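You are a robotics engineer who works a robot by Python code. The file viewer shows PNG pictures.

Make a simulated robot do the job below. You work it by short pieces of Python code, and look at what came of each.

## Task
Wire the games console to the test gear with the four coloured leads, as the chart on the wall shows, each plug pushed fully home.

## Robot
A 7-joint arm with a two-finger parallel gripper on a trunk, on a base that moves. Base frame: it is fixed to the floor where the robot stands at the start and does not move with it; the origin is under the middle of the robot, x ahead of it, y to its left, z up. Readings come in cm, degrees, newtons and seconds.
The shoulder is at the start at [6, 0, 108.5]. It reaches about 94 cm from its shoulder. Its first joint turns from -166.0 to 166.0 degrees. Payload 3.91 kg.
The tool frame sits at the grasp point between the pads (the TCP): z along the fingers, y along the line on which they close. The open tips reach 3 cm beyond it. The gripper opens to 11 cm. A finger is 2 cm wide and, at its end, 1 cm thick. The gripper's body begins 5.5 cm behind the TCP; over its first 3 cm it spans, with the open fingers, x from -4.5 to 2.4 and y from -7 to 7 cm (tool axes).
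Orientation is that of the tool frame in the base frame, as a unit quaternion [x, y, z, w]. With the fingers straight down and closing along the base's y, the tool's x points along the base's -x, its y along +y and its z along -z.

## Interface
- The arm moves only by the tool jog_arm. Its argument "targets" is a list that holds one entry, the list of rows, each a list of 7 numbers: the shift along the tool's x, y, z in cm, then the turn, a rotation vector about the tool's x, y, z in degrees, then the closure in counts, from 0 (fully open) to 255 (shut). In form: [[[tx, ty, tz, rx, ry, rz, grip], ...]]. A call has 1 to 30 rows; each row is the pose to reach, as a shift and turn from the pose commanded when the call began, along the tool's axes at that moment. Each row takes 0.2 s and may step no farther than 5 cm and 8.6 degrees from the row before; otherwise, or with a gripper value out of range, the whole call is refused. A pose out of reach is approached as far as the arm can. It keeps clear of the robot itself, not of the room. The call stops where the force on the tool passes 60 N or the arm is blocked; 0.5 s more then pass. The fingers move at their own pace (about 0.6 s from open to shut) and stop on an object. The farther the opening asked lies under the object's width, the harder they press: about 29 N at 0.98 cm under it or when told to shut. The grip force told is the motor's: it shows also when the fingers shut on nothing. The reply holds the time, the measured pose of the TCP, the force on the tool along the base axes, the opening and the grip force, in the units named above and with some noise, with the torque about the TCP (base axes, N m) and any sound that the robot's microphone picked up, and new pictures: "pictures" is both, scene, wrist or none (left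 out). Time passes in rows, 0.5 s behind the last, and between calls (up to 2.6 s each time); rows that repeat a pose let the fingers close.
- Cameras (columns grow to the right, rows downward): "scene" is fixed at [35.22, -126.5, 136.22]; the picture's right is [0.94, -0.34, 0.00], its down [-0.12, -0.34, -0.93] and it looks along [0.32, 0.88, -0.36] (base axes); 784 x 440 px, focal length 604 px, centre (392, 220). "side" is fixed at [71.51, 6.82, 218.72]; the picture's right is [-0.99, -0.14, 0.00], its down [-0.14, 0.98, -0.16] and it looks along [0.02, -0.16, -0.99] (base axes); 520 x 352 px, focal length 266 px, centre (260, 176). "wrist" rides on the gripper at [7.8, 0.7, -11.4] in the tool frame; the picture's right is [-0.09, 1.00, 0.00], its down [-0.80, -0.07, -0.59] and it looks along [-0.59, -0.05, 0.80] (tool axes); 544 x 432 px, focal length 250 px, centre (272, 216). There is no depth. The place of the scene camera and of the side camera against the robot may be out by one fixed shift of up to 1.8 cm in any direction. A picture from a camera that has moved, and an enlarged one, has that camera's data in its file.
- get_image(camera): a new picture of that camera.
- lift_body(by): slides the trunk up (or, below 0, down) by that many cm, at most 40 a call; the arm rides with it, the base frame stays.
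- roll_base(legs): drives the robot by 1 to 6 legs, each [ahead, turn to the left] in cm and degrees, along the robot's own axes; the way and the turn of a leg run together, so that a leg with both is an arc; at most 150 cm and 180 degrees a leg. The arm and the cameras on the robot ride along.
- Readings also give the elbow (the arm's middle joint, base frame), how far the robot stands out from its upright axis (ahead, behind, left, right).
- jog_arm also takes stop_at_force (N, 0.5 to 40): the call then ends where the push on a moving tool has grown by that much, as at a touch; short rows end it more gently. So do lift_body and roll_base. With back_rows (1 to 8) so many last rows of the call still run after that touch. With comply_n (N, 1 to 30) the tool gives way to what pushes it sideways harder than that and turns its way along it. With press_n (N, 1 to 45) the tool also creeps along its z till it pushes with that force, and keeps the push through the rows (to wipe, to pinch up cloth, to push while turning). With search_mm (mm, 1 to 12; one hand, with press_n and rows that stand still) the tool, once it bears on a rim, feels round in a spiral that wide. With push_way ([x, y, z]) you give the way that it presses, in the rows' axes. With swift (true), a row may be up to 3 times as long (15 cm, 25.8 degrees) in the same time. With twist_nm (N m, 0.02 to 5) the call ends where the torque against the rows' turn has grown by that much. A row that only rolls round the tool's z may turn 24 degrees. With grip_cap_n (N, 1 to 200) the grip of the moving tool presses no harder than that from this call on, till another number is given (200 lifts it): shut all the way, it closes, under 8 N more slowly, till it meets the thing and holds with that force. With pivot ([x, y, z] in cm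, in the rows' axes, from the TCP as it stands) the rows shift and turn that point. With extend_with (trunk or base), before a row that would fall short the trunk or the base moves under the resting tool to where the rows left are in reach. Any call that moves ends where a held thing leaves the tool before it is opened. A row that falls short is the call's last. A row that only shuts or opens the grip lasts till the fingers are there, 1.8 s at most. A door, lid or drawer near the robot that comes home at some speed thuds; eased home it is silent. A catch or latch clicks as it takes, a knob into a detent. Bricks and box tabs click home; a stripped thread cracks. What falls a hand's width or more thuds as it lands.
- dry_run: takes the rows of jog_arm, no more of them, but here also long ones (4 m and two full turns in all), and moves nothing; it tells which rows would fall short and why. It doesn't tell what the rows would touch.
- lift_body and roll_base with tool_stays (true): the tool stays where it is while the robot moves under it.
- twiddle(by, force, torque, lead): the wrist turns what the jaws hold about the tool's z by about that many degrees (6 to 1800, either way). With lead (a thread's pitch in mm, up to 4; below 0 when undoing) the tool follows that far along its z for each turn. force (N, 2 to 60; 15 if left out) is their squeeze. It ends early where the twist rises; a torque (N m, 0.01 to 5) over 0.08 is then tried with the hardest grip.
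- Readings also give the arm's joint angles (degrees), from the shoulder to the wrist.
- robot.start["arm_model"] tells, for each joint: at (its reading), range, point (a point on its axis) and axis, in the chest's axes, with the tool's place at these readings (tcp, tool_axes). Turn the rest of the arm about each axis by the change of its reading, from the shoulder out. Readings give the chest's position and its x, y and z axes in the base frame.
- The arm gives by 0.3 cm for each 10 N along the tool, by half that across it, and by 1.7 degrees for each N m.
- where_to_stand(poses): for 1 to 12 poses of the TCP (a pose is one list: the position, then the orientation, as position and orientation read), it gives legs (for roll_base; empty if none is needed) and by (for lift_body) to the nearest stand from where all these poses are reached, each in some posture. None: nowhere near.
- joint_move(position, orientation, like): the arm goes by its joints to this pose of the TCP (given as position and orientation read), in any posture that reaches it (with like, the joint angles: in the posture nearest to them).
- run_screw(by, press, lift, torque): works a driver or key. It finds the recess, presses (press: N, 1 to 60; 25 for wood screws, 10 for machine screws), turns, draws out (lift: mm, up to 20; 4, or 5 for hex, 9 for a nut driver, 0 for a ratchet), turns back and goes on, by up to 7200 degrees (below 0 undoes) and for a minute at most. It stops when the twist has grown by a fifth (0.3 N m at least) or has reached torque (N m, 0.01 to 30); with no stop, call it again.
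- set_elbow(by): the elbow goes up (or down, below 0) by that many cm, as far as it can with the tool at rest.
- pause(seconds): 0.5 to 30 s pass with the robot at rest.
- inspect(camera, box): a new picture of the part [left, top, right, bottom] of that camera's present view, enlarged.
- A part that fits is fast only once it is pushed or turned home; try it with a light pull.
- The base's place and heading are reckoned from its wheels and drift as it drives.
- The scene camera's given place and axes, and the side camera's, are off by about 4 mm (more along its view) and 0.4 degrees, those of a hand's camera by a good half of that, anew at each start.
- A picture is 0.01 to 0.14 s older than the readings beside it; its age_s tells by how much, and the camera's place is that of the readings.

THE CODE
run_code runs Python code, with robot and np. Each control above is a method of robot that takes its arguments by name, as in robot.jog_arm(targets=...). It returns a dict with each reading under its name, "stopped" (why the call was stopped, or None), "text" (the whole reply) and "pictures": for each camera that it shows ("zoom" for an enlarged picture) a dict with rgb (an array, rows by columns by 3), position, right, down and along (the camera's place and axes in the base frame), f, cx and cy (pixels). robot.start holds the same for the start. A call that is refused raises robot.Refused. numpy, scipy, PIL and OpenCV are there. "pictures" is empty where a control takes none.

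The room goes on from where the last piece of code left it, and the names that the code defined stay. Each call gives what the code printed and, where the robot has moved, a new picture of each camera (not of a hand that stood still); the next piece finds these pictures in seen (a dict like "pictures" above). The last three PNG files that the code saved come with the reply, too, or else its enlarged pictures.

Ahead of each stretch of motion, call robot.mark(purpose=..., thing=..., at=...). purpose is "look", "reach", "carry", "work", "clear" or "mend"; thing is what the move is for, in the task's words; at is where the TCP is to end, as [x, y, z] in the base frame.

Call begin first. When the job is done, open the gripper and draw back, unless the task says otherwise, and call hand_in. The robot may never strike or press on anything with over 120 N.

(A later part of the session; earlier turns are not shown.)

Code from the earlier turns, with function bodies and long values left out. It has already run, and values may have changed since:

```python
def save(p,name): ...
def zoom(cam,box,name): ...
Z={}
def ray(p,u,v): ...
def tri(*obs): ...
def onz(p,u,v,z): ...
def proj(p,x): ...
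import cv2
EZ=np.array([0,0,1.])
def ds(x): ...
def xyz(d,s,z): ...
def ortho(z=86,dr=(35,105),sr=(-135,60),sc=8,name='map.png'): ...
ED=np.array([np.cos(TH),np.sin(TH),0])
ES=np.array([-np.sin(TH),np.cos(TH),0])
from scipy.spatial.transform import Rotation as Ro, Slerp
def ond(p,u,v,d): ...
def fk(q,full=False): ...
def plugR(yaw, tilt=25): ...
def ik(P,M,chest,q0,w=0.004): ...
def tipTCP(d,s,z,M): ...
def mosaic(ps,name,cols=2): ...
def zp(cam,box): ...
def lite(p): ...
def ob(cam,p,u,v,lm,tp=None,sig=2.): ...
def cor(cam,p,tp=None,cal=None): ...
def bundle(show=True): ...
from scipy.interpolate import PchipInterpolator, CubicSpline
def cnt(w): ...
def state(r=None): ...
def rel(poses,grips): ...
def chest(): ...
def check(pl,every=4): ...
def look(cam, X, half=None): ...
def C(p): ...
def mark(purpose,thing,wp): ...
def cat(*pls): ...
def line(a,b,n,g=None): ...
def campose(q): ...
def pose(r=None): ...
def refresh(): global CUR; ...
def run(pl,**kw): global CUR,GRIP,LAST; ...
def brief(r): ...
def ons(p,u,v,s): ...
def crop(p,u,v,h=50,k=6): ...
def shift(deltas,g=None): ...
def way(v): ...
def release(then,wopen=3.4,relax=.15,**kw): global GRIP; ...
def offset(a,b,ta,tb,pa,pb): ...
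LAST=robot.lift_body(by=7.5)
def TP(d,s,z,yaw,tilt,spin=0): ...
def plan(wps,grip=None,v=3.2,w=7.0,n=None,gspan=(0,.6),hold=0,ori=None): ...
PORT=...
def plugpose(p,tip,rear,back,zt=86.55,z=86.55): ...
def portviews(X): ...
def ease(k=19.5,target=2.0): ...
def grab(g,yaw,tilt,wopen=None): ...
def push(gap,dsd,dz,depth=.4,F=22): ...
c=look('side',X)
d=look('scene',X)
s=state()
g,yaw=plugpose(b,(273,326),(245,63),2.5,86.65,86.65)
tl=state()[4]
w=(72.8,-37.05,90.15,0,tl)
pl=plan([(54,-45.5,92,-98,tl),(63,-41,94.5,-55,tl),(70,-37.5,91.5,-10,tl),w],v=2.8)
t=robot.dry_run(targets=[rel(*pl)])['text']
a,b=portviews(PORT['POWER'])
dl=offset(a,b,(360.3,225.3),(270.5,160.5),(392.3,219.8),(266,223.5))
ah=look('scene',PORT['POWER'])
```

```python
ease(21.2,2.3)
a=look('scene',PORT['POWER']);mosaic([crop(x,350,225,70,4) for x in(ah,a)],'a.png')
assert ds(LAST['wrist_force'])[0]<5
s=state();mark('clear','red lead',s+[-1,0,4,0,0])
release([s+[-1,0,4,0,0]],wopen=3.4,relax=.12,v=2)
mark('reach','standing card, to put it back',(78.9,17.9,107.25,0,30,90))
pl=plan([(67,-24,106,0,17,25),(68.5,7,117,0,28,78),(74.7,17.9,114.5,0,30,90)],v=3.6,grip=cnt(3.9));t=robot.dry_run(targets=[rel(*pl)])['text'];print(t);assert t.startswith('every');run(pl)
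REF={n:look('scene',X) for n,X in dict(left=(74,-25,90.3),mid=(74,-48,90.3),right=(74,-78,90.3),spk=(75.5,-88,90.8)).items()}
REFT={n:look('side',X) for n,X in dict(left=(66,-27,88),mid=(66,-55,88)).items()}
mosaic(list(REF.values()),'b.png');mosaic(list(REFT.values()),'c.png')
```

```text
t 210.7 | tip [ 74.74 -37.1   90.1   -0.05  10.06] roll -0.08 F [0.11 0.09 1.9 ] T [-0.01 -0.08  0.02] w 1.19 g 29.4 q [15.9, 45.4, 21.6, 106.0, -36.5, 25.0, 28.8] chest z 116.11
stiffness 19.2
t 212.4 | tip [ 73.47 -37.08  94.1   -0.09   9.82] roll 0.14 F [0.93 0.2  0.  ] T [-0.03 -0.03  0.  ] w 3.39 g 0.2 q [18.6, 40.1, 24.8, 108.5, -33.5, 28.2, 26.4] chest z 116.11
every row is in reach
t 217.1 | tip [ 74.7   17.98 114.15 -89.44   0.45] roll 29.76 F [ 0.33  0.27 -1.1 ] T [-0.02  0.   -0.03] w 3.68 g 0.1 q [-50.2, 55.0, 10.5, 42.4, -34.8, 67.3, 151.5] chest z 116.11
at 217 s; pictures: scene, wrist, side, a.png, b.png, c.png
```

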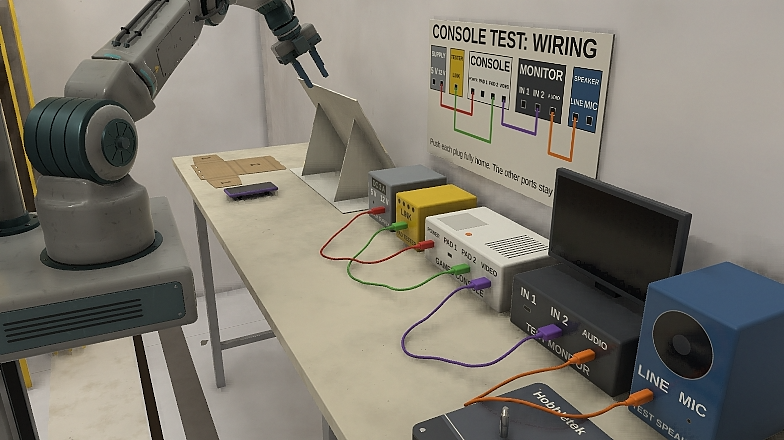

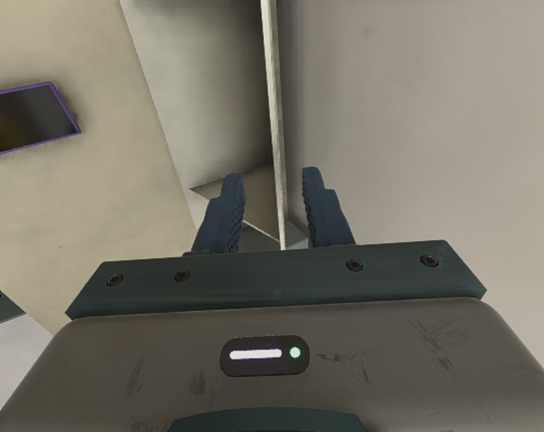

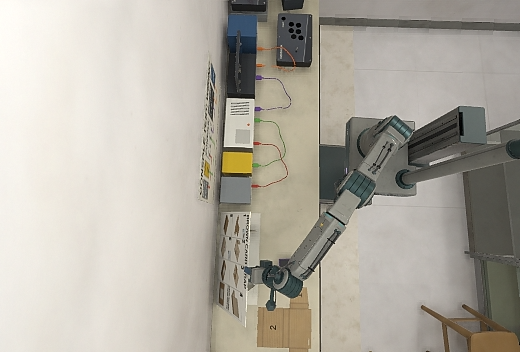

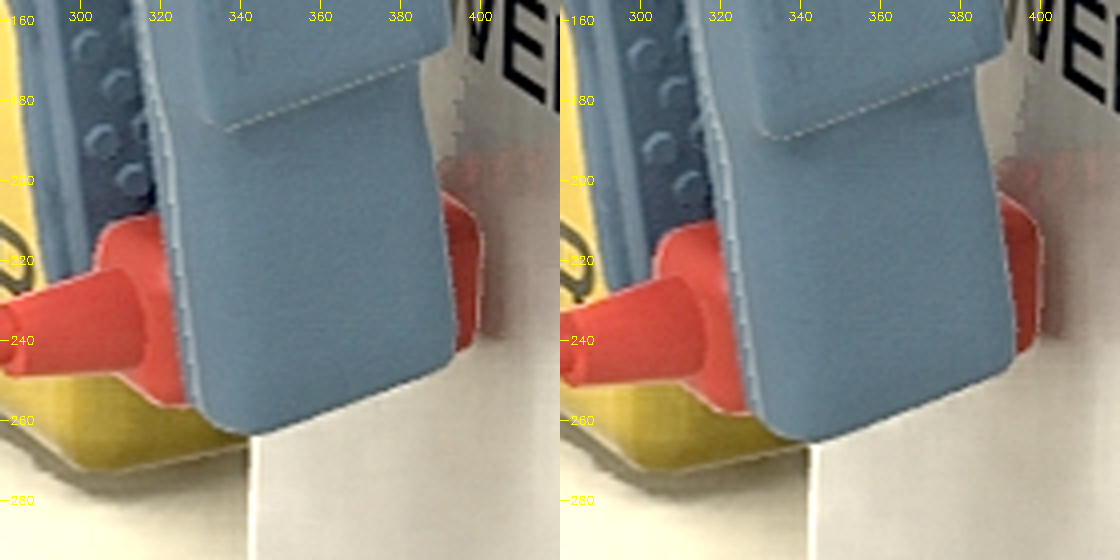

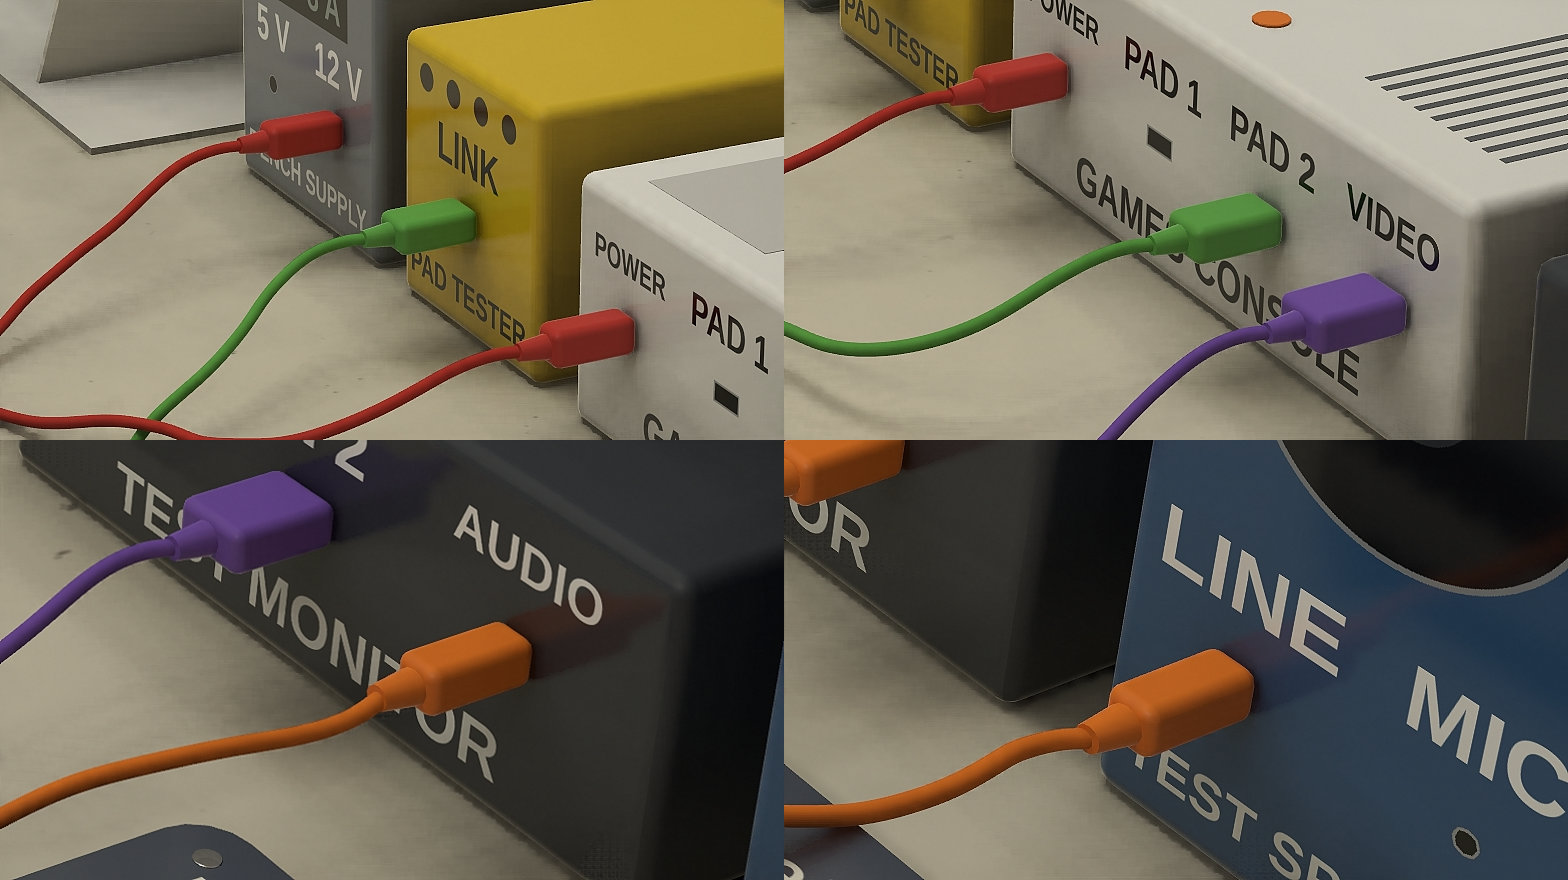

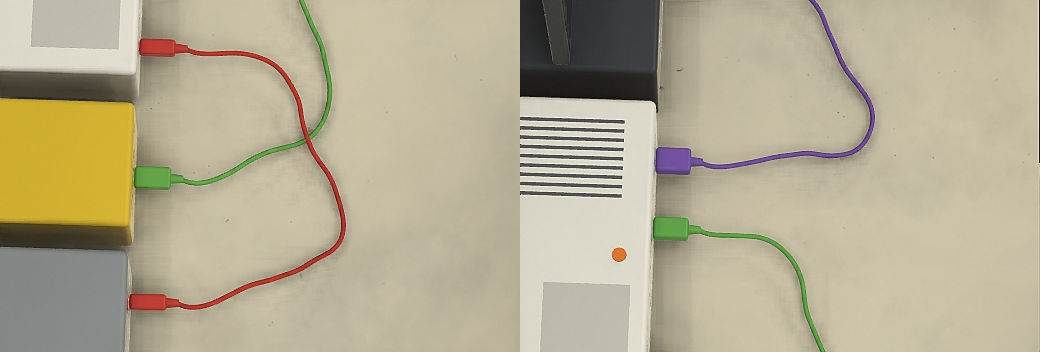

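```python
from scipy import ndimage as ndi
def masks(p):
    h=cv2.cvtColor(np.asarray(p['rgb']).astype('uint8'),cv2.COLOR_RGB2HSV).astype(int);H,S,V=h[...,0],h[...,1],h[...,2]
    return dict(red=((H<7)|(H>172))&(S>120),green=(H>38)&(H<70)&(S>90),purple=(H>122)&(H<150)&(S>70)&(V>40))
def curves(top,scn,col):
    m=masks(top)[col];dt=ndi.distance_transform_edt(m);pts=np.argwhere((dt>=ndi.maximum_filter(dt,3))&(dt>1.2)&(dt<3.5))
    ms=masks(scn)[col];sc=ndi.distance_transform_edt(~ms)-ndi.distance_transform_edt(ms);out=[];T,S=C(top),C(scn);keep=[]
    for v,u in pts:
        if any(np.hypot(u-a,v-b)<17 for a,b in keep):continue
        keep.append((u,v));best=None
        for z in np.arange(85.7,91.2,.1):
            X=onz(T,u+.5,v+.5,z);uu,vv=proj(S,X)
            if 0<=uu<783 and 0<=vv<439 and(best is None or sc[int(vv),int(uu)]<best[0]):best=(sc[int(vv),int(uu)],ds(X))
        if best and best[0]<1:out.append(best[1].round(1).tolist())
    return sorted(out,key=lambda x:x[1])
s1=look('scene',(65,-30,88),85);s2=look('scene',(65,-62,88),85)
for col,t,s_ in(('red','left',s1),('green','left',s1),('green','mid',s1),('purple','mid',s2)):print(col,curves(REFT[t],s_,col))
save(s1,'a.png');save(s2,'b.png')
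b=look('wrist',(76,18,112.4),110);save(b,'c.png')
```

```text
red [[67.7, -37.1, 89.4], [69.1, -37.0, 89.8], [72.4, -36.9, 90.3], [66.2, -36.8, 88.9], [71.0, -36.7, 90.2], [64.9, -36.2, 88.5], [63.9, -35.3, 88.1], [63.2, -34.1, 87.8], [62.8, -32.6, 87.6], [62.3, -31.0, 87.4], [61.7, -29.7, 87.1], [60.9, -28.5, 86.8], [60.0, -27.4, 86.5], [59.7, -25.3, 89.4], [58.9, -24.3, 86.1], [58.9, -22.7, 86.3], [59.7, -21.4, 86.4], [61.0, -20.5, 86.9], [62.2, -19.6, 87.4], [63.6, -18.9, 87.8], [65.1, -18.3, 88.3], [66.6, -17.7, 88.9], [68.0, -17.0, 89.4], [69.3, -16.2, 89.8], [72.4, -15.8, 90.3], [70.8, -15.7, 90.1]]
green [[62.9, -42.6, 87.1], [62.2, -41.2, 86.7], [61.6, -39.9, 86.5], [60.9, -38.5, 86.2], [60.6, -37.0, 86.1], [60.2, -35.5, 86.0], [60.3, -33.9, 86.1], [60.7, -32.4, 86.2], [61.6, -31.1, 86.6], [62.8, -30.1, 87.3], [64.4, -29.5, 87.7], [66.0, -28.8, 88.4], [67.2, -28.0, 88.9], [68.5, -27.0, 89.4], [70.1, -26.1, 89.9], [72.4, -26.0, 90.2]]
green [[68.1, -49.0, 89.4], [72.5, -48.9, 90.2], [66.7, -48.9, 88.9], [71.0, -48.8, 90.1], [69.6, -48.8, 89.8], [65.4, -48.2, 88.4], [64.4, -47.2, 88.0], [63.7, -45.9, 87.6], [63.4, -44.4, 87.4], [63.0, -42.8, 87.1], [62.3, -41.4, 86.8], [61.7, -40.0, 86.5]]
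purple [[63.4, -71.4, 87.8], [62.5, -70.1, 87.5], [61.8, -68.7, 87.2], [61.2, -67.3, 87.0], [60.5, -66.0, 86.7], [59.6, -64.9, 86.4], [58.5, -63.7, 86.2], [57.9, -62.3, 86.0], [58.0, -60.3, 87.1], [58.4, -59.4, 85.7], [60.0, -57.8, 86.8], [63.8, -57.3, 87.9], [62.3, -57.3, 87.5], [65.8, -56.6, 88.6], [67.4, -56.0, 89.1], [69.2, -55.3, 89.7], [72.3, -54.9, 90.2], [70.8, -54.8, 90.0]]
at 217 s; pictures: a.png, b.png, c.png
```

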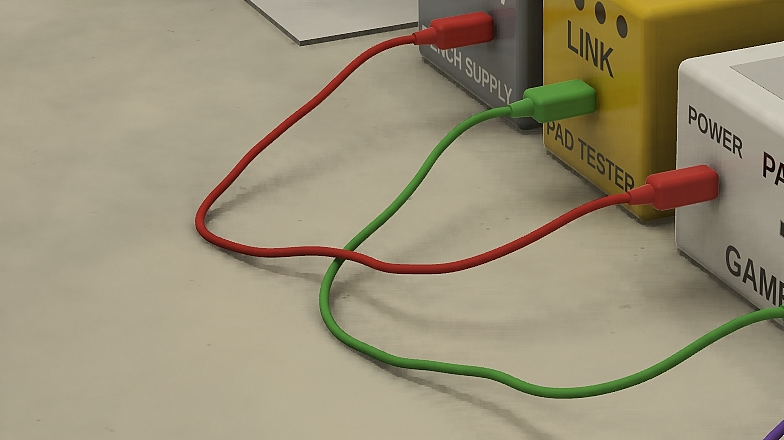

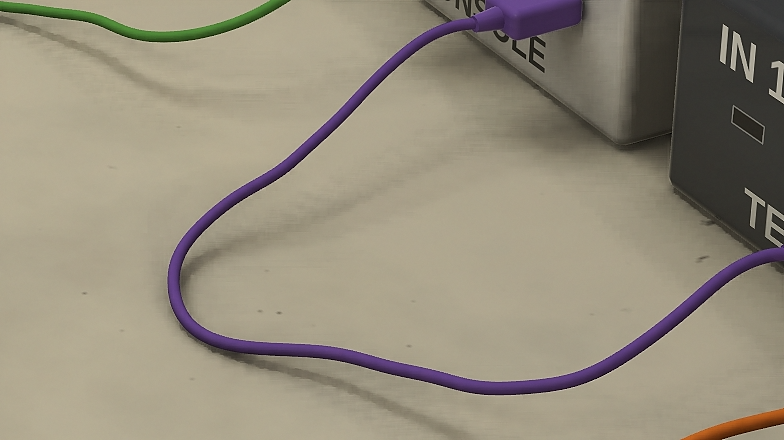

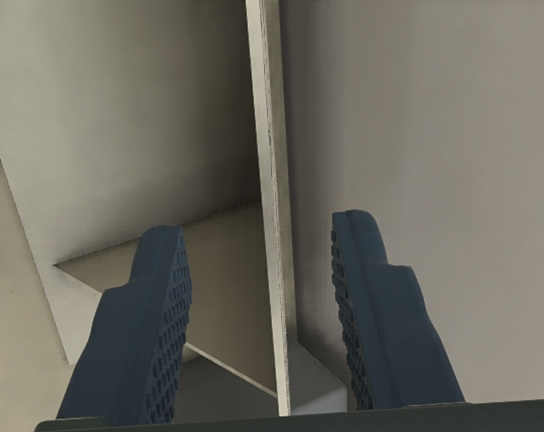

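```python
e1=ds(onz(C(b),254,20,112.35));e2=ds(onz(C(b),282,380,112.35));print(e1,e2)
de=np.interp(17.95,[e2[1],e1[1]],[e2[0],e1[0]]);print(de)
assert abs(de-75.9)<.6
run(plan([(de+3,17.95,107.2,0,30,90)],v=1.5,ori=(0,30,90)),stop_at_force=6)
run(shift([(0,0,0)],255))
p1=look('scene',(55.5,20.5,88));p2=look('side',(55.5,20.5,88));save(p1,'a.png')
print('phone',[ (ds(x),e) for x,e in (tri((cor('scene',Z['e']),77,254),(cor('side',Z['k']),490,20)),tri((cor('scene',Z['e']),317,217),(cor('side',Z['k']),329,22)))])
```

```text
[ 75.95  23.13 112.35] [ 75.98  11.76 112.35]
75.96366754617415
t 220.9 | tip [ 78.99  18.   107.09 -90.22  -0.31] roll 30.19 F [ 0.34  0.37 -0.5 ] T [-0.02 -0.01  0.04] w 3.68 g 0.1 q [-48.6, 64.5, 9.4, 34.7, -34.4, 63.9, 149.9] chest z 116.11
t 221.6 | tip [ 78.95  17.98 107.13 -90.17  -0.05] roll 30.0 F [ 0.8   0.92 -0.6 ] T [-0.06  0.07  0.04] w 0.29 g 29.0 q [-48.5, 64.5, 9.4, 34.6, -34.4, 63.9, 149.8] chest z 116.11
    mean force: [-0.16, 0.01, 0.12]
phone [(array([49.34, 22.86, 87.88]), [0.01, 0.01]), (array([61.71, 23.49, 87.87]), [0.03, 0.03])]
at 222 s; pictures: scene, wrist, side, a.png
```

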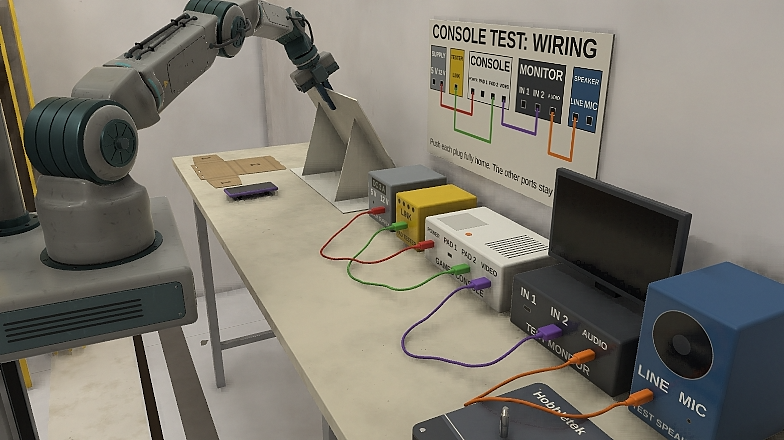

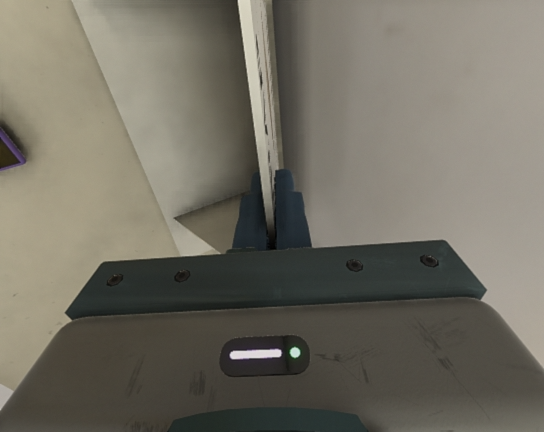

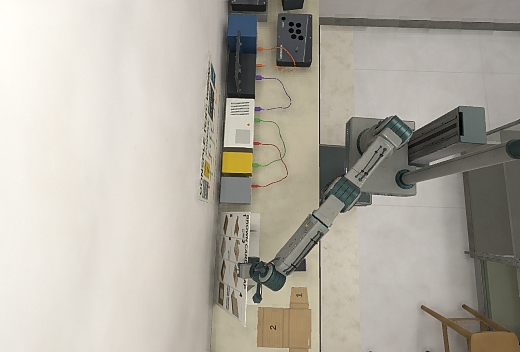

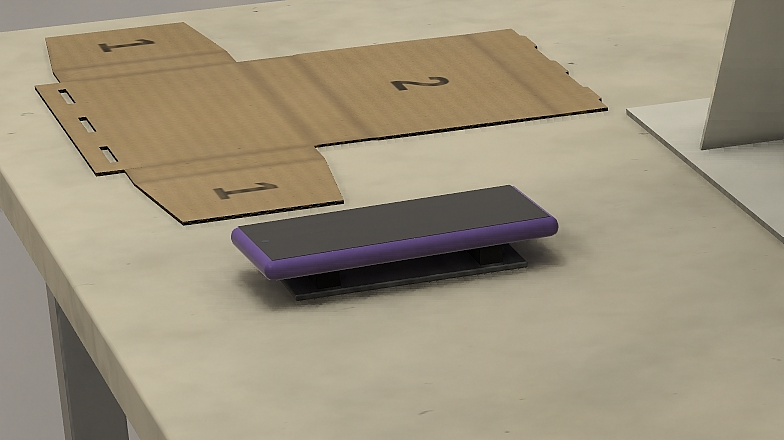

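```python
BEN=np.c_[ED,ES,EZ];MN=BEN.T@TP(0,0,0,0,-30,-90)[1];GREL=np.array([-7.15,21.05,21.17])
def cR(psi,phi,pit=0): return Ro.from_euler('ZXY',[psi,phi,pit],degrees=True).as_matrix()
def CP(d,s,z,psi,phi,pit=0):
    M=BEN@cR(psi,phi,pit)@MN;return tipTCP(d,s,z,M),M
def bycorner(dc,sc,zc,psi,phi,pit=0): return np.r_[np.array([dc,sc,zc])+cR(psi,phi,pit)@GREL,psi,phi,pit]
def cstate():
    P,M=pose();e=Ro.from_matrix(BEN.T@M@MN.T).as_euler('ZXY',degrees=True);g=BEN.T@(P+3*M[:,2]);return np.r_[g,e]
def ccorner(x=None):
    x=cstate() if x is None else x;return x[:3]-cR(*x[3:])@GREL
def cplan(wps,v=3.2,w=7.0):
    s0=cstate();s0[3]+=360*round((wps[0][3]-s0[3])/360);A=np.array([s0]+[list(x)+[0]*(6-len(x)) for x in wps],float)
    def seg(B):
        T=[CP(*b) for b in B];R=Ro.from_matrix(np.array([t[1] for t in T]))
        return np.maximum(np.linalg.norm(np.diff([t[0] for t in T],axis=0),axis=1)/v,np.degrees((R[:-1].inv()*R[1:]).magnitude())/w)+1e-6
    t=np.r_[0,np.cumsum(seg(A))];F=PchipInterpolator(t,A);tt=np.linspace(0,t[-1],300);L=np.r_[0,np.cumsum(seg(F(tt)))]
    n=int(np.ceil(L[-1]+2));k=np.arange(n)+.5;sp=np.minimum(1,np.minimum(k,n-k)/2.5+.08);u=np.cumsum(sp)/sp.sum()
    global CB;CB=F(np.interp(u*L[-1],L,tt));return [CP(*b) for b in CB],[255]*n
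print(cstate(),ccorner(),'seen corner',ds(onz(C(p1),627,110,86.3)))
end=bycorner(61.3,-13.5,88.0,8,6.5,.3);print(end)
WPS=[(76.5,17.6,113,-180,0),(67,14.5,119,-152,0),(57.5,9.5,119,-80,0),(53,6.5,116,-8,4),end]
pl=cplan(WPS,v=4,w=7.9);check(pl,3)
for x in CB[::2]:
    c0=ccorner(x);R=cR(*x[3:]);print([np.round(c0+R@c,0).tolist() for c in([0,0,0],[0,42.1,0],[-19.4,42.1,0],[-19.4,0,0])])
```

```text
[ 78.95  17.98 107.13 179.85  -0.04   0.  ] [71.85 39.06 85.98] seen corner [71.55 38.33 86.3 ]
[ 51.75   3.85 111.45   8.     6.5    0.3 ]
0 [ 78.64  17.96 108.21] [-49.  62.   9.  37. -35.  64. 151.] 0.0
3 [ 72.65  16.54 116.42] [-48.  45.  12.  57. -34.  60. 148.] 0.0
6 [ 66.38  14.23 119.  ] [-39.  30.  22.  80. -31.  46. 129.] 0.0
9 [ 62.42  12.33 119.  ] [-24.  26.  36.  91. -21.  39. 100.] 0.0
12 [ 59.53  10.73 119.  ] [ -8.  28.  54.  94. -13.  41.  69.] 0.0
15 [ 57.33   9.4  119.  ] [  0.  36.  65.  92. -12.  51.  46.] 0.0
18 [ 55.71   8.52 118.64] [  0.  44.  71.  86. -15.  63.  26.] 0.0
21 [ 54.4    7.76 117.63] [ -3.  51.  74.  80. -19.  76.   8.] 0.0
24 [ 52.94   6.43 115.92] [ -6.  56.  76.  77. -24.  86. -10.] 0.0
27 [ 51.75   3.85 111.45] [ -5.  60.  77.  83. -28.  87. -23.] 0.0
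28 rows; would fall short: row 26, 27, 28 (row 26: joint 6, 7 at its end (1 is at the shoulder); short by 0.5 cm and 100.0 degrees; another posture of the arm reaches the last pose; with extend_with the robot looks for a place from which the rows are in reach)
[[72.0, 39.0, 87.0], [71.0, -3.0, 87.0], [91.0, -3.0, 87.0], [91.0, 39.0, 87.0]]
[[68.0, 38.0, 93.0], [69.0, -4.0, 93.0], [88.0, -3.0, 93.0], [88.0, 39.0, 93.0]]
[[58.0, 34.0, 97.0], [69.0, -6.0, 97.0], [88.0, -1.0, 97.0], [76.0, 39.0, 97.0]]
[[49.0, 29.0, 98.0], [71.0, -7.0, 98.0], [88.0, 3.0, 98.0], [66.0, 39.0, 98.0]]
[[43.0, 22.0, 98.0], [74.0, -7.0, 98.0], [87.0, 7.0, 98.0], [57.0, 36.0, 98.0]]
[[39.0, 15.0, 98.0], [77.0, -4.0, 98.0], [86.0, 13.0, 98.0], [48.0, 32.0, 98.0]]
[[37.0, 8.0, 98.0], [79.0, -1.0, 98.0], [83.0, 18.0, 98.0], [41.0, 27.0, 98.0]]
[[38.0, 1.0, 98.0], [80.0, 4.0, 98.0], [78.0, 24.0, 98.0], [36.0, 21.0, 98.0]]
[[39.0, -5.0, 98.0], [79.0, 10.0, 98.0], [72.0, 28.0, 98.0], [33.0, 13.0, 98.0]]
[[43.0, -9.0, 97.0], [77.0, 15.0, 98.0], [66.0, 31.0, 98.0], [32.0, 6.0, 97.0]]
[[48.0, -12.0, 96.0], [74.0, 20.0, 97.0], [59.0, 33.0, 97.0], [32.0, -0.0, 96.0]]
[[53.0, -14.0, 95.0], [69.0, 25.0, 97.0], [51.0, 32.0, 97.0], [35.0, -6.0, 95.0]]
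[[58.0, -14.0, 93.0], [63.0, 28.0, 96.0], [44.0, 30.0, 96.0], [38.0, -11.0, 93.0]]
[[61.0, -14.0, 89.0], [57.0, 28.0, 93.0], [37.0, 26.0, 93.0], [42.0, -16.0, 89.0]]
at 222 s; pictures: scene, wrist, side
```

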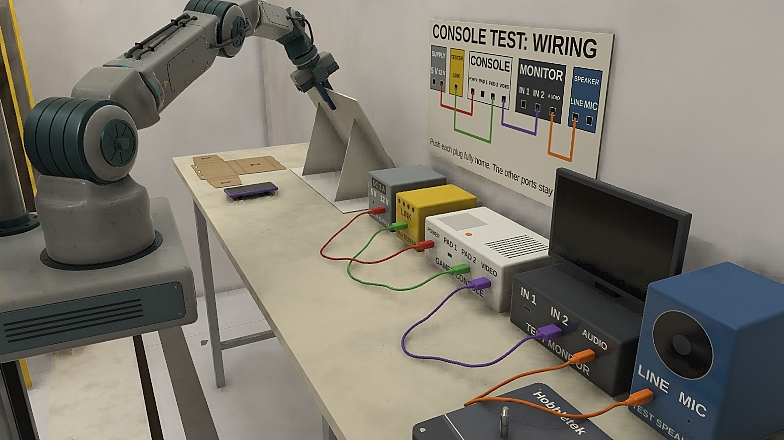

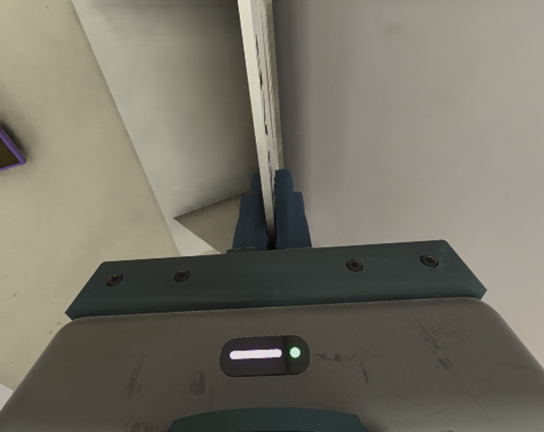

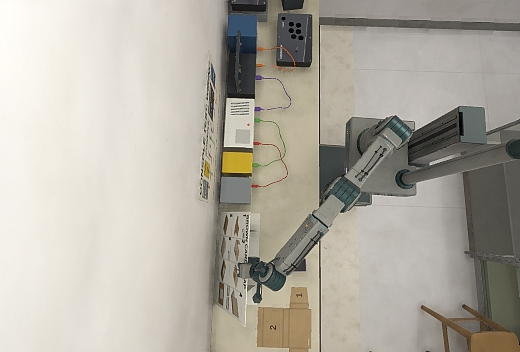

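```python
def rel(poses,grips):
    P0,M0=pose();out=[];prev=np.zeros(3)
    for (P,M),g in zip(poses,grips):
        rv=np.degrees(Ro.from_matrix(M0.T@M).as_rotvec());n=np.linalg.norm(rv)
        if n>90:
            alt=rv/n*(n-360)
            if np.linalg.norm(alt-prev)<np.linalg.norm(rv-prev):rv=alt
        prev=rv;out.append([*map(float,M0.T@(P-P0)),*map(float,rv),float(g)])
    return out
pl=cplan(WPS,v=4,w=7.5);t=robot.dry_run(targets=[rel(*pl)])['text'];print(len(pl[0]),t);assert t.startswith('every')
robot.mark(purpose='carry',thing='standing card, back to its place',at=[float(x) for x in CP(64.8,-37.8,107.2,-1,0)[0]])
run(pl);print(cstate(),ccorner(),ds(LAST['elbow']))
a=look('scene',(56,-17,87.5),75);b=look('side',(58,-20,87));save(a,'a.png');save(b,'b.png')
```

```text
30 every row is in reach
t 228.0 | tip [ 51.82   3.89 111.56 101.71   8.84] roll 30.03 F [-0.35 -1.37 -2.6 ] T [-0.05 -0.15 -0.01] w 0.3 g 29.1 q [-4.7, 60.4, 76.9, 81.9, -28.1, 87.8, -23.2] chest z 116.06
[ 51.82   3.89 111.56   7.85   6.64   0.26] [ 61.34 -13.43  88.06] [ 54.19 -30.44 134.07]
at 228 s; pictures: scene, wrist, side, a.png, b.png
```

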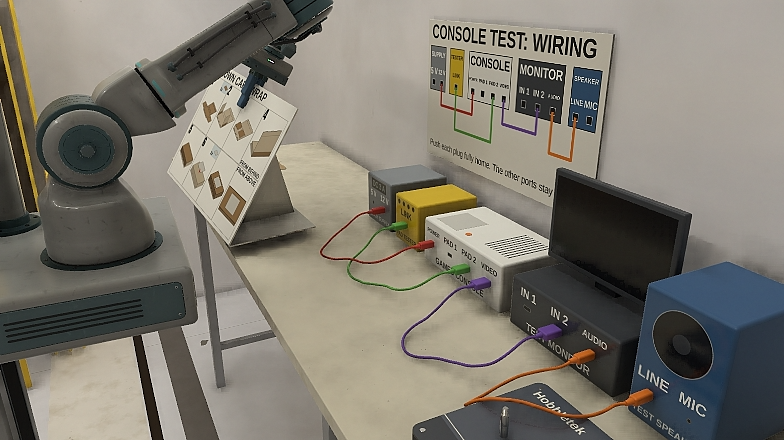

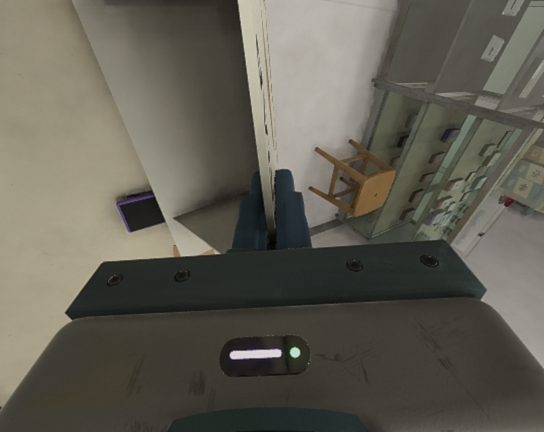

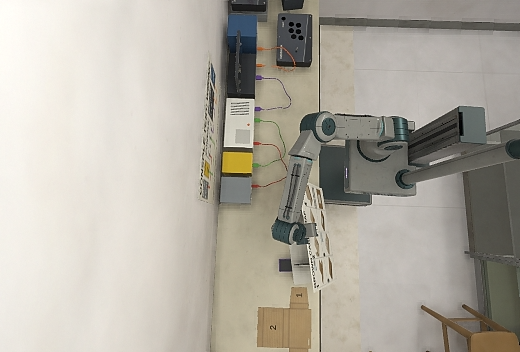

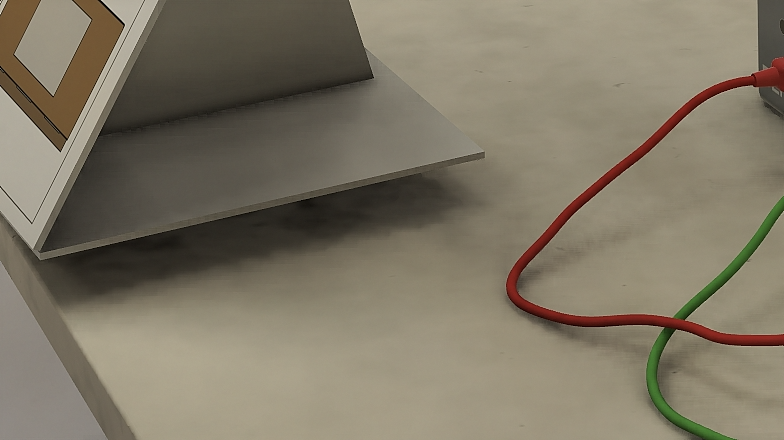

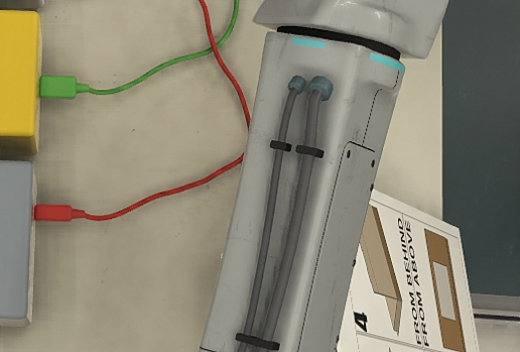

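```python
def cshow(a):
    x=cstate();c0=ccorner(x);R=cR(*x[3:]);print('card',x,'corner',c0,'predicted px',proj(C(a),xyz(*c0)),proj(C(a),xyz(*(c0+R@[-19.4,0,0]))))
cshow(a)
def cline(a,b,n): a=np.array(a);b=np.array(b);return [CP(*(a+(b-a)*(i+1)/n)) for i in range(n)],[255]*n
w1=bycorner(61.3,-17,86.55,8,6,.3);w2=bycorner(61.3,-17.5,85.55,8,6,.3)
run(cat(cplan([w1],v=.8),cline(w1,w2,9)),stop_at_force=2)
a=look('scene',(56,-20,87.5),66);save(a,'a.png');cshow(a)
```

```text
card [ 51.82   3.89 111.56   7.85   6.64   0.26] corner [ 61.34 -13.43  88.06] predicted px [487.8 155.3] [ 34.5 259.7]
t 231.7 | tip [ 51.69   0.28 109.37 101.67   7.86] roll 29.82 F [ 0.83  0.21 -2.9 ] T [-0.09 -0.2  -0.01] w 0.3 g 29.0 q [1.0, 60.7, 77.4, 89.3, -29.5, 85.0, -24.1] chest z 116.1
    stopped in row 14: the force on the tool changed by as much as was asked; the commanded pose now lies on the row's line, as far along as the tool got
card [ 51.69   0.28 109.37   8.26   5.92  -0.  ] corner [ 61.47 -17.26  86.14] predicted px [515.  198.2] [-10.6 331.7]
at 232 s; pictures: scene, wrist, side, a.png
```

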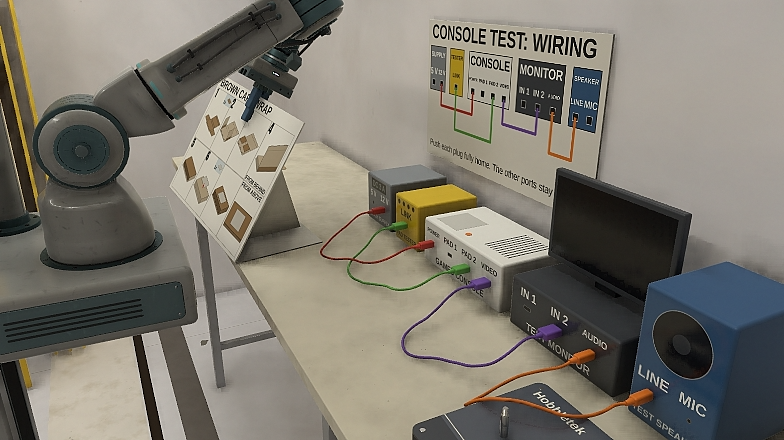

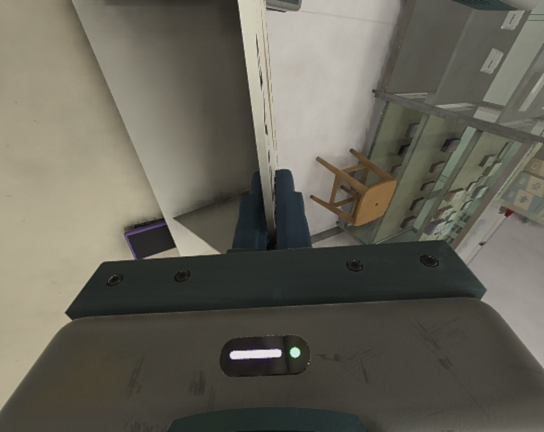

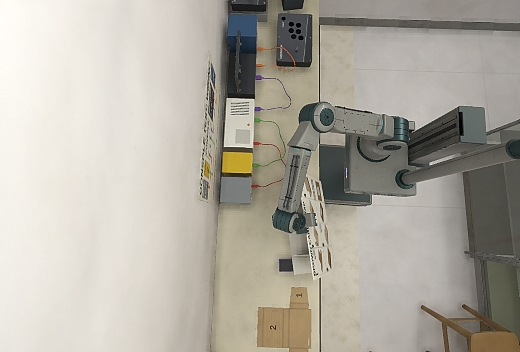

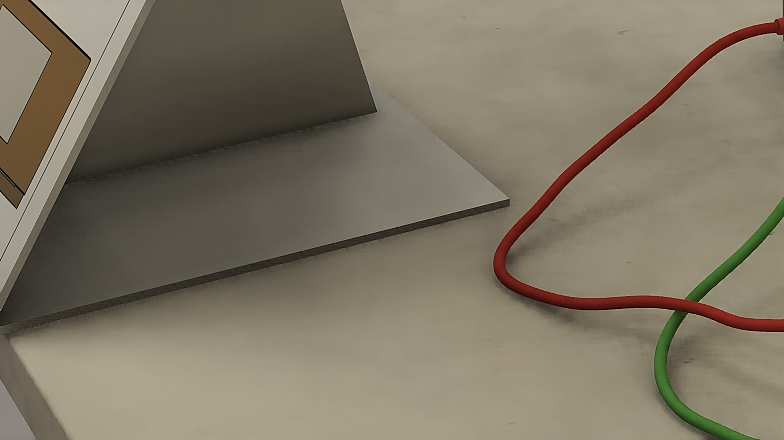

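```python
print(ds(onz(C(a),509.5,206,85.9)))
run(shift([(0,-.45*(i+1),0.02) for i in range(18)]),stop_at_force=3)
a=look('scene',(58,-26,87.5),66);save(a,'a.png');cshow(a)
```

```text
[ 61.25 -17.3   85.9 ]
t 232.6 | tip [ 51.56   0.17 109.42 101.71   8.02] roll 29.99 F [-0.18 -0.79 -2.  ] T [ 0.03 -0.11 -0.03] w 0.3 g 29.0 q [1.0, 60.6, 77.4, 89.3, -29.4, 85.0, -24.2] chest z 116.1
    stopped in row 2: the force on the tool changed by as much as was asked; the commanded pose now lies on the row's line, as far along as the tool got
card [ 51.56   0.17 109.42   8.22   6.02   0.18] corner [ 61.24 -17.33  86.14] predicted px [397.  146.9] [-130.  279.]
at 233 s; pictures: scene, wrist, side, a.png
```

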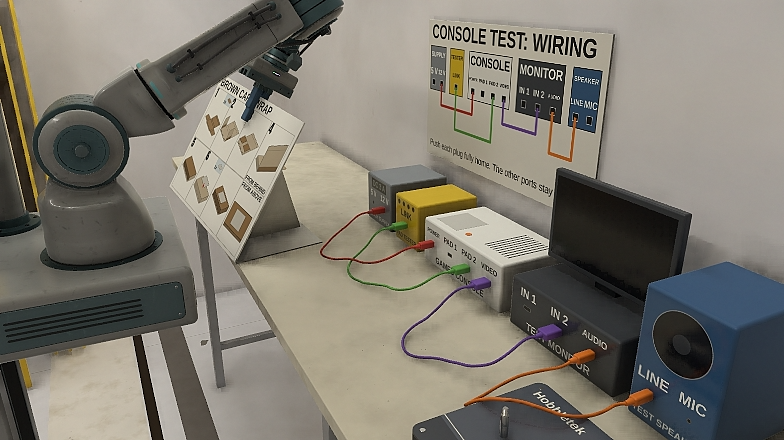

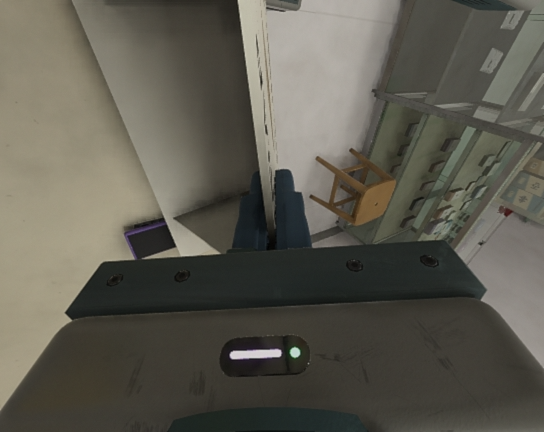

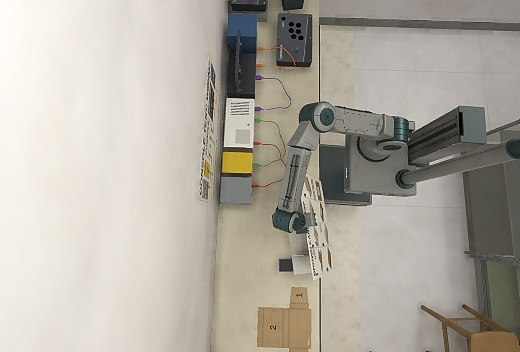

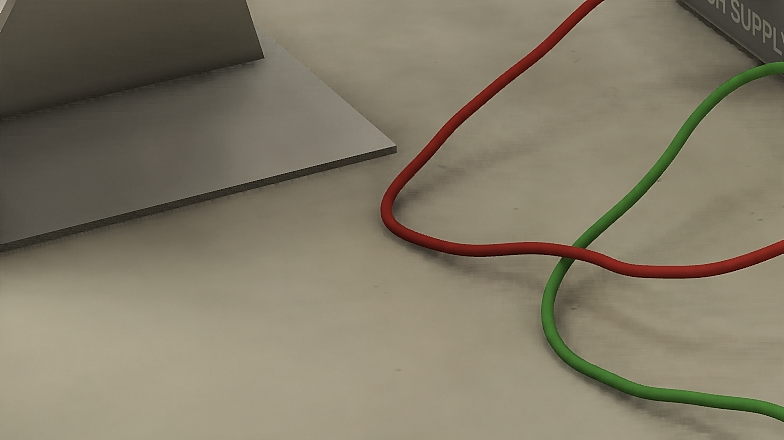

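```python
rows=[(0,-.05,.13),(.05,-.25,.13)]+[(min(.3,.1*(i+1)),-.25-.47*(i+1),.13) for i in range(17)]
run(shift(rows),stop_at_force=4)
a=look('scene',(58,-26,87.5),66);save(a,'a.png');cshow(a)
```

```text
t 236.8 | tip [ 51.94  -8.14 109.49 101.7    8.05] roll 29.82 F [-0.25 -0.48 -3.9 ] T [-0.02 -0.14  0.01] w 0.3 g 29.1 q [14.6, 58.1, 80.7, 100.1, -29.1, 84.1, -27.9] chest z 116.12
card [ 51.94  -8.14 109.49   8.21   6.06   0.01] corner [ 61.69 -25.63  86.21] predicted px [495.9 228.6] [-54.3 378.2]
at 237 s; pictures: scene, wrist, side, a.png
```

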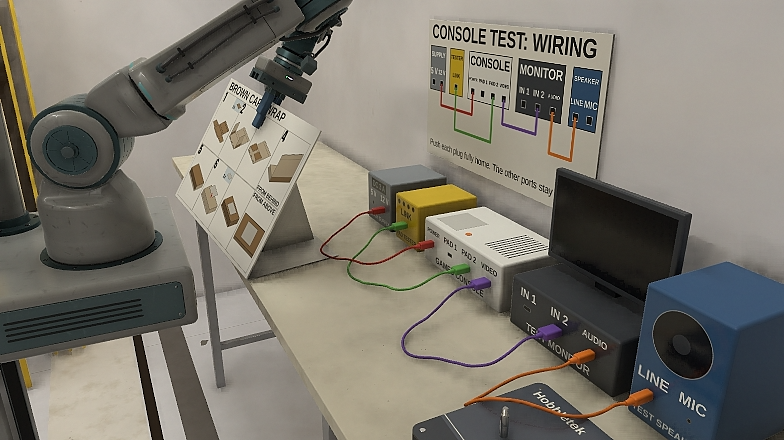

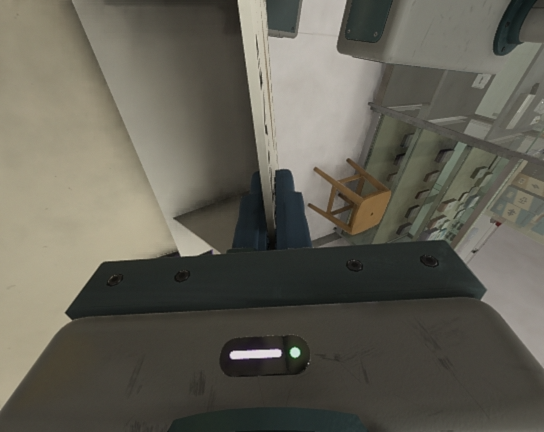

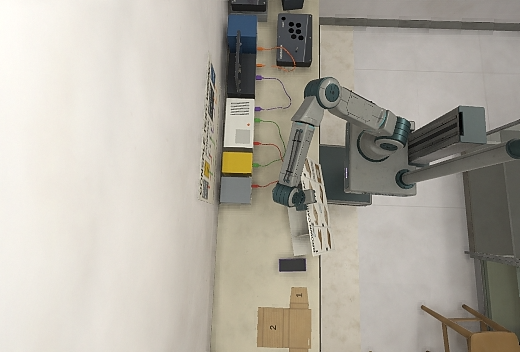

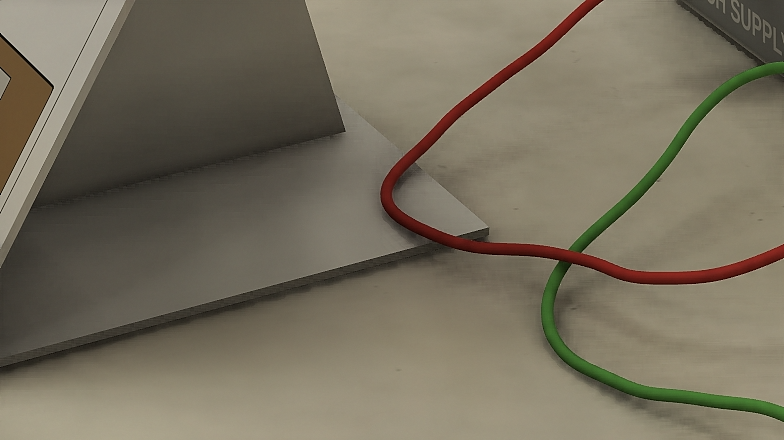

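```python
x=cstate();c0=ccorner(x);zc=c0[2];pt=x[5]
pl=cplan([bycorner(62.9,-29.5,zc,8.2,5,pt),bycorner(62.9,-35,zc,8,3,pt),bycorner(62.7,-41.5,zc,5,1.5,pt)],v=.65,w=1);print(len(pl[0]))
run(pl,stop_at_force=4)
a=look('scene',(60,-32,87.5),75);save(a,'a.png');cshow(a);b=look('side',(63,-33,87));save(b,'b.png')
```

```text
24
t 243.1 | tip [ 53.9  -21.71 107.77  95.92   2.01] roll 30.16 F [-0.31 -0.07 -2.3 ] T [ 0.04 -0.11  0.02] w 0.3 g 29.1 q [32.7, 56.0, 80.7, 108.7, -32.5, 87.1, -34.3] chest z 116.15
card [ 53.9  -21.71 107.77   5.05   1.5    0.17] corner [ 62.76 -41.5   86.03] predicted px [576.7 350.8] [ 36.6 501.4]
at 243 s; pictures: scene, wrist, side, a.png, b.png
```

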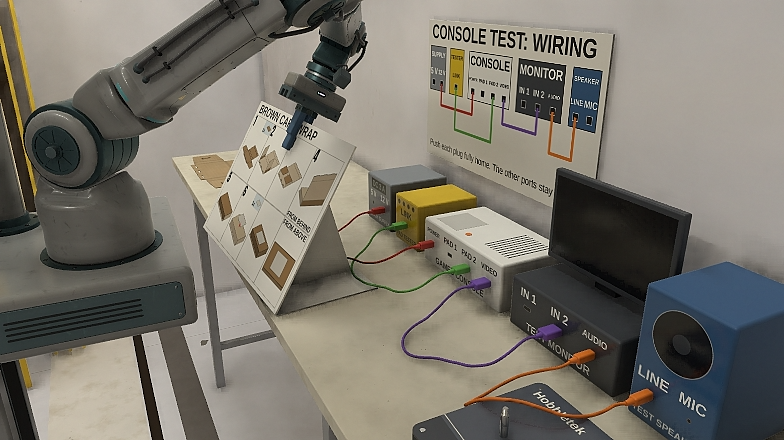

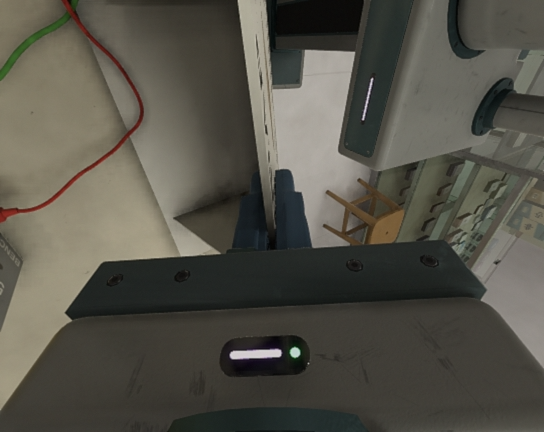

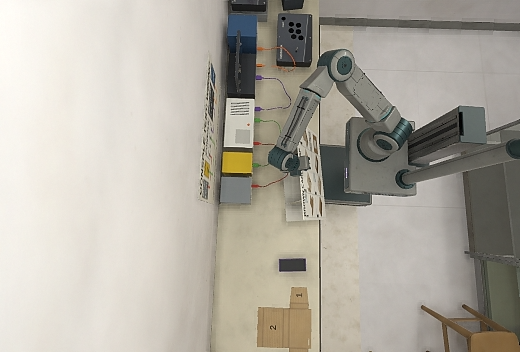

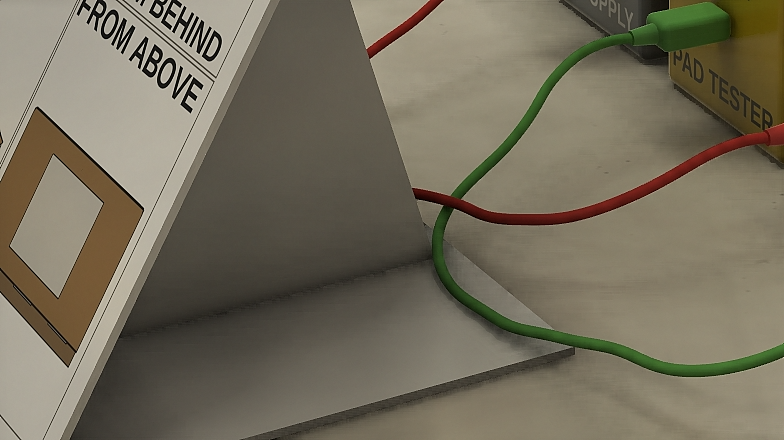

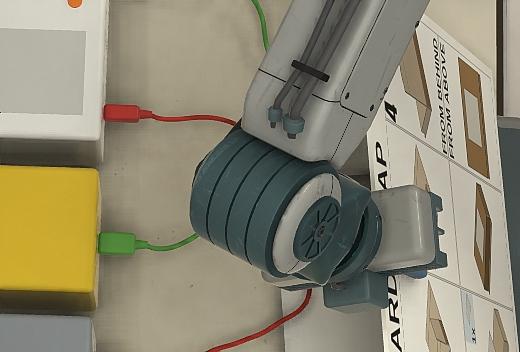

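```python
x=cstate();c0=ccorner(x);zc=c0[2]+.15;pt=x[5]
pl=cplan([bycorner(62.6,-47,zc,3,.9,pt),bycorner(62.6,-54,zc,1,.5,pt),bycorner(63.2,-58.2,zc,0,.3,pt),bycorner(66,-58.85,zc,-.8,.2,pt)],v=.8,w=1);print(len(pl[0]),robot.dry_run(targets=[rel(*pl)])['text'])
run(pl,stop_at_force=4)
a=look('scene',(66,-52,88),85);save(a,'a.png');cshow(a);b=look('side',(66,-35,87),55);save(b,'b.png');c=look('wrist',(67,-27,88),130);save(c,'c.png');print(ds(LAST['elbow']))
```

```text
26 every row is in reach
t 251.6 | tip [ 59.   -37.64 107.68  88.98   0.16] roll 30.24 F [ 0.13 -0.72 -3.2 ] T [-0.01 -0.11 -0.01] w 0.3 g 29.6 q [49.4, 57.0, 77.8, 102.6, -38.4, 95.5, -48.4] chest z 116.14
card [ 59.   -37.64 107.68  -1.09   0.12   0.24] corner [ 65.65 -58.78  86.44] predicted px [481.6 349.6] [-63.8 489.1]
[ 43.53 -58.61 136.03]
at 252 s; pictures: scene, wrist, side, a.png, b.png, c.png
```

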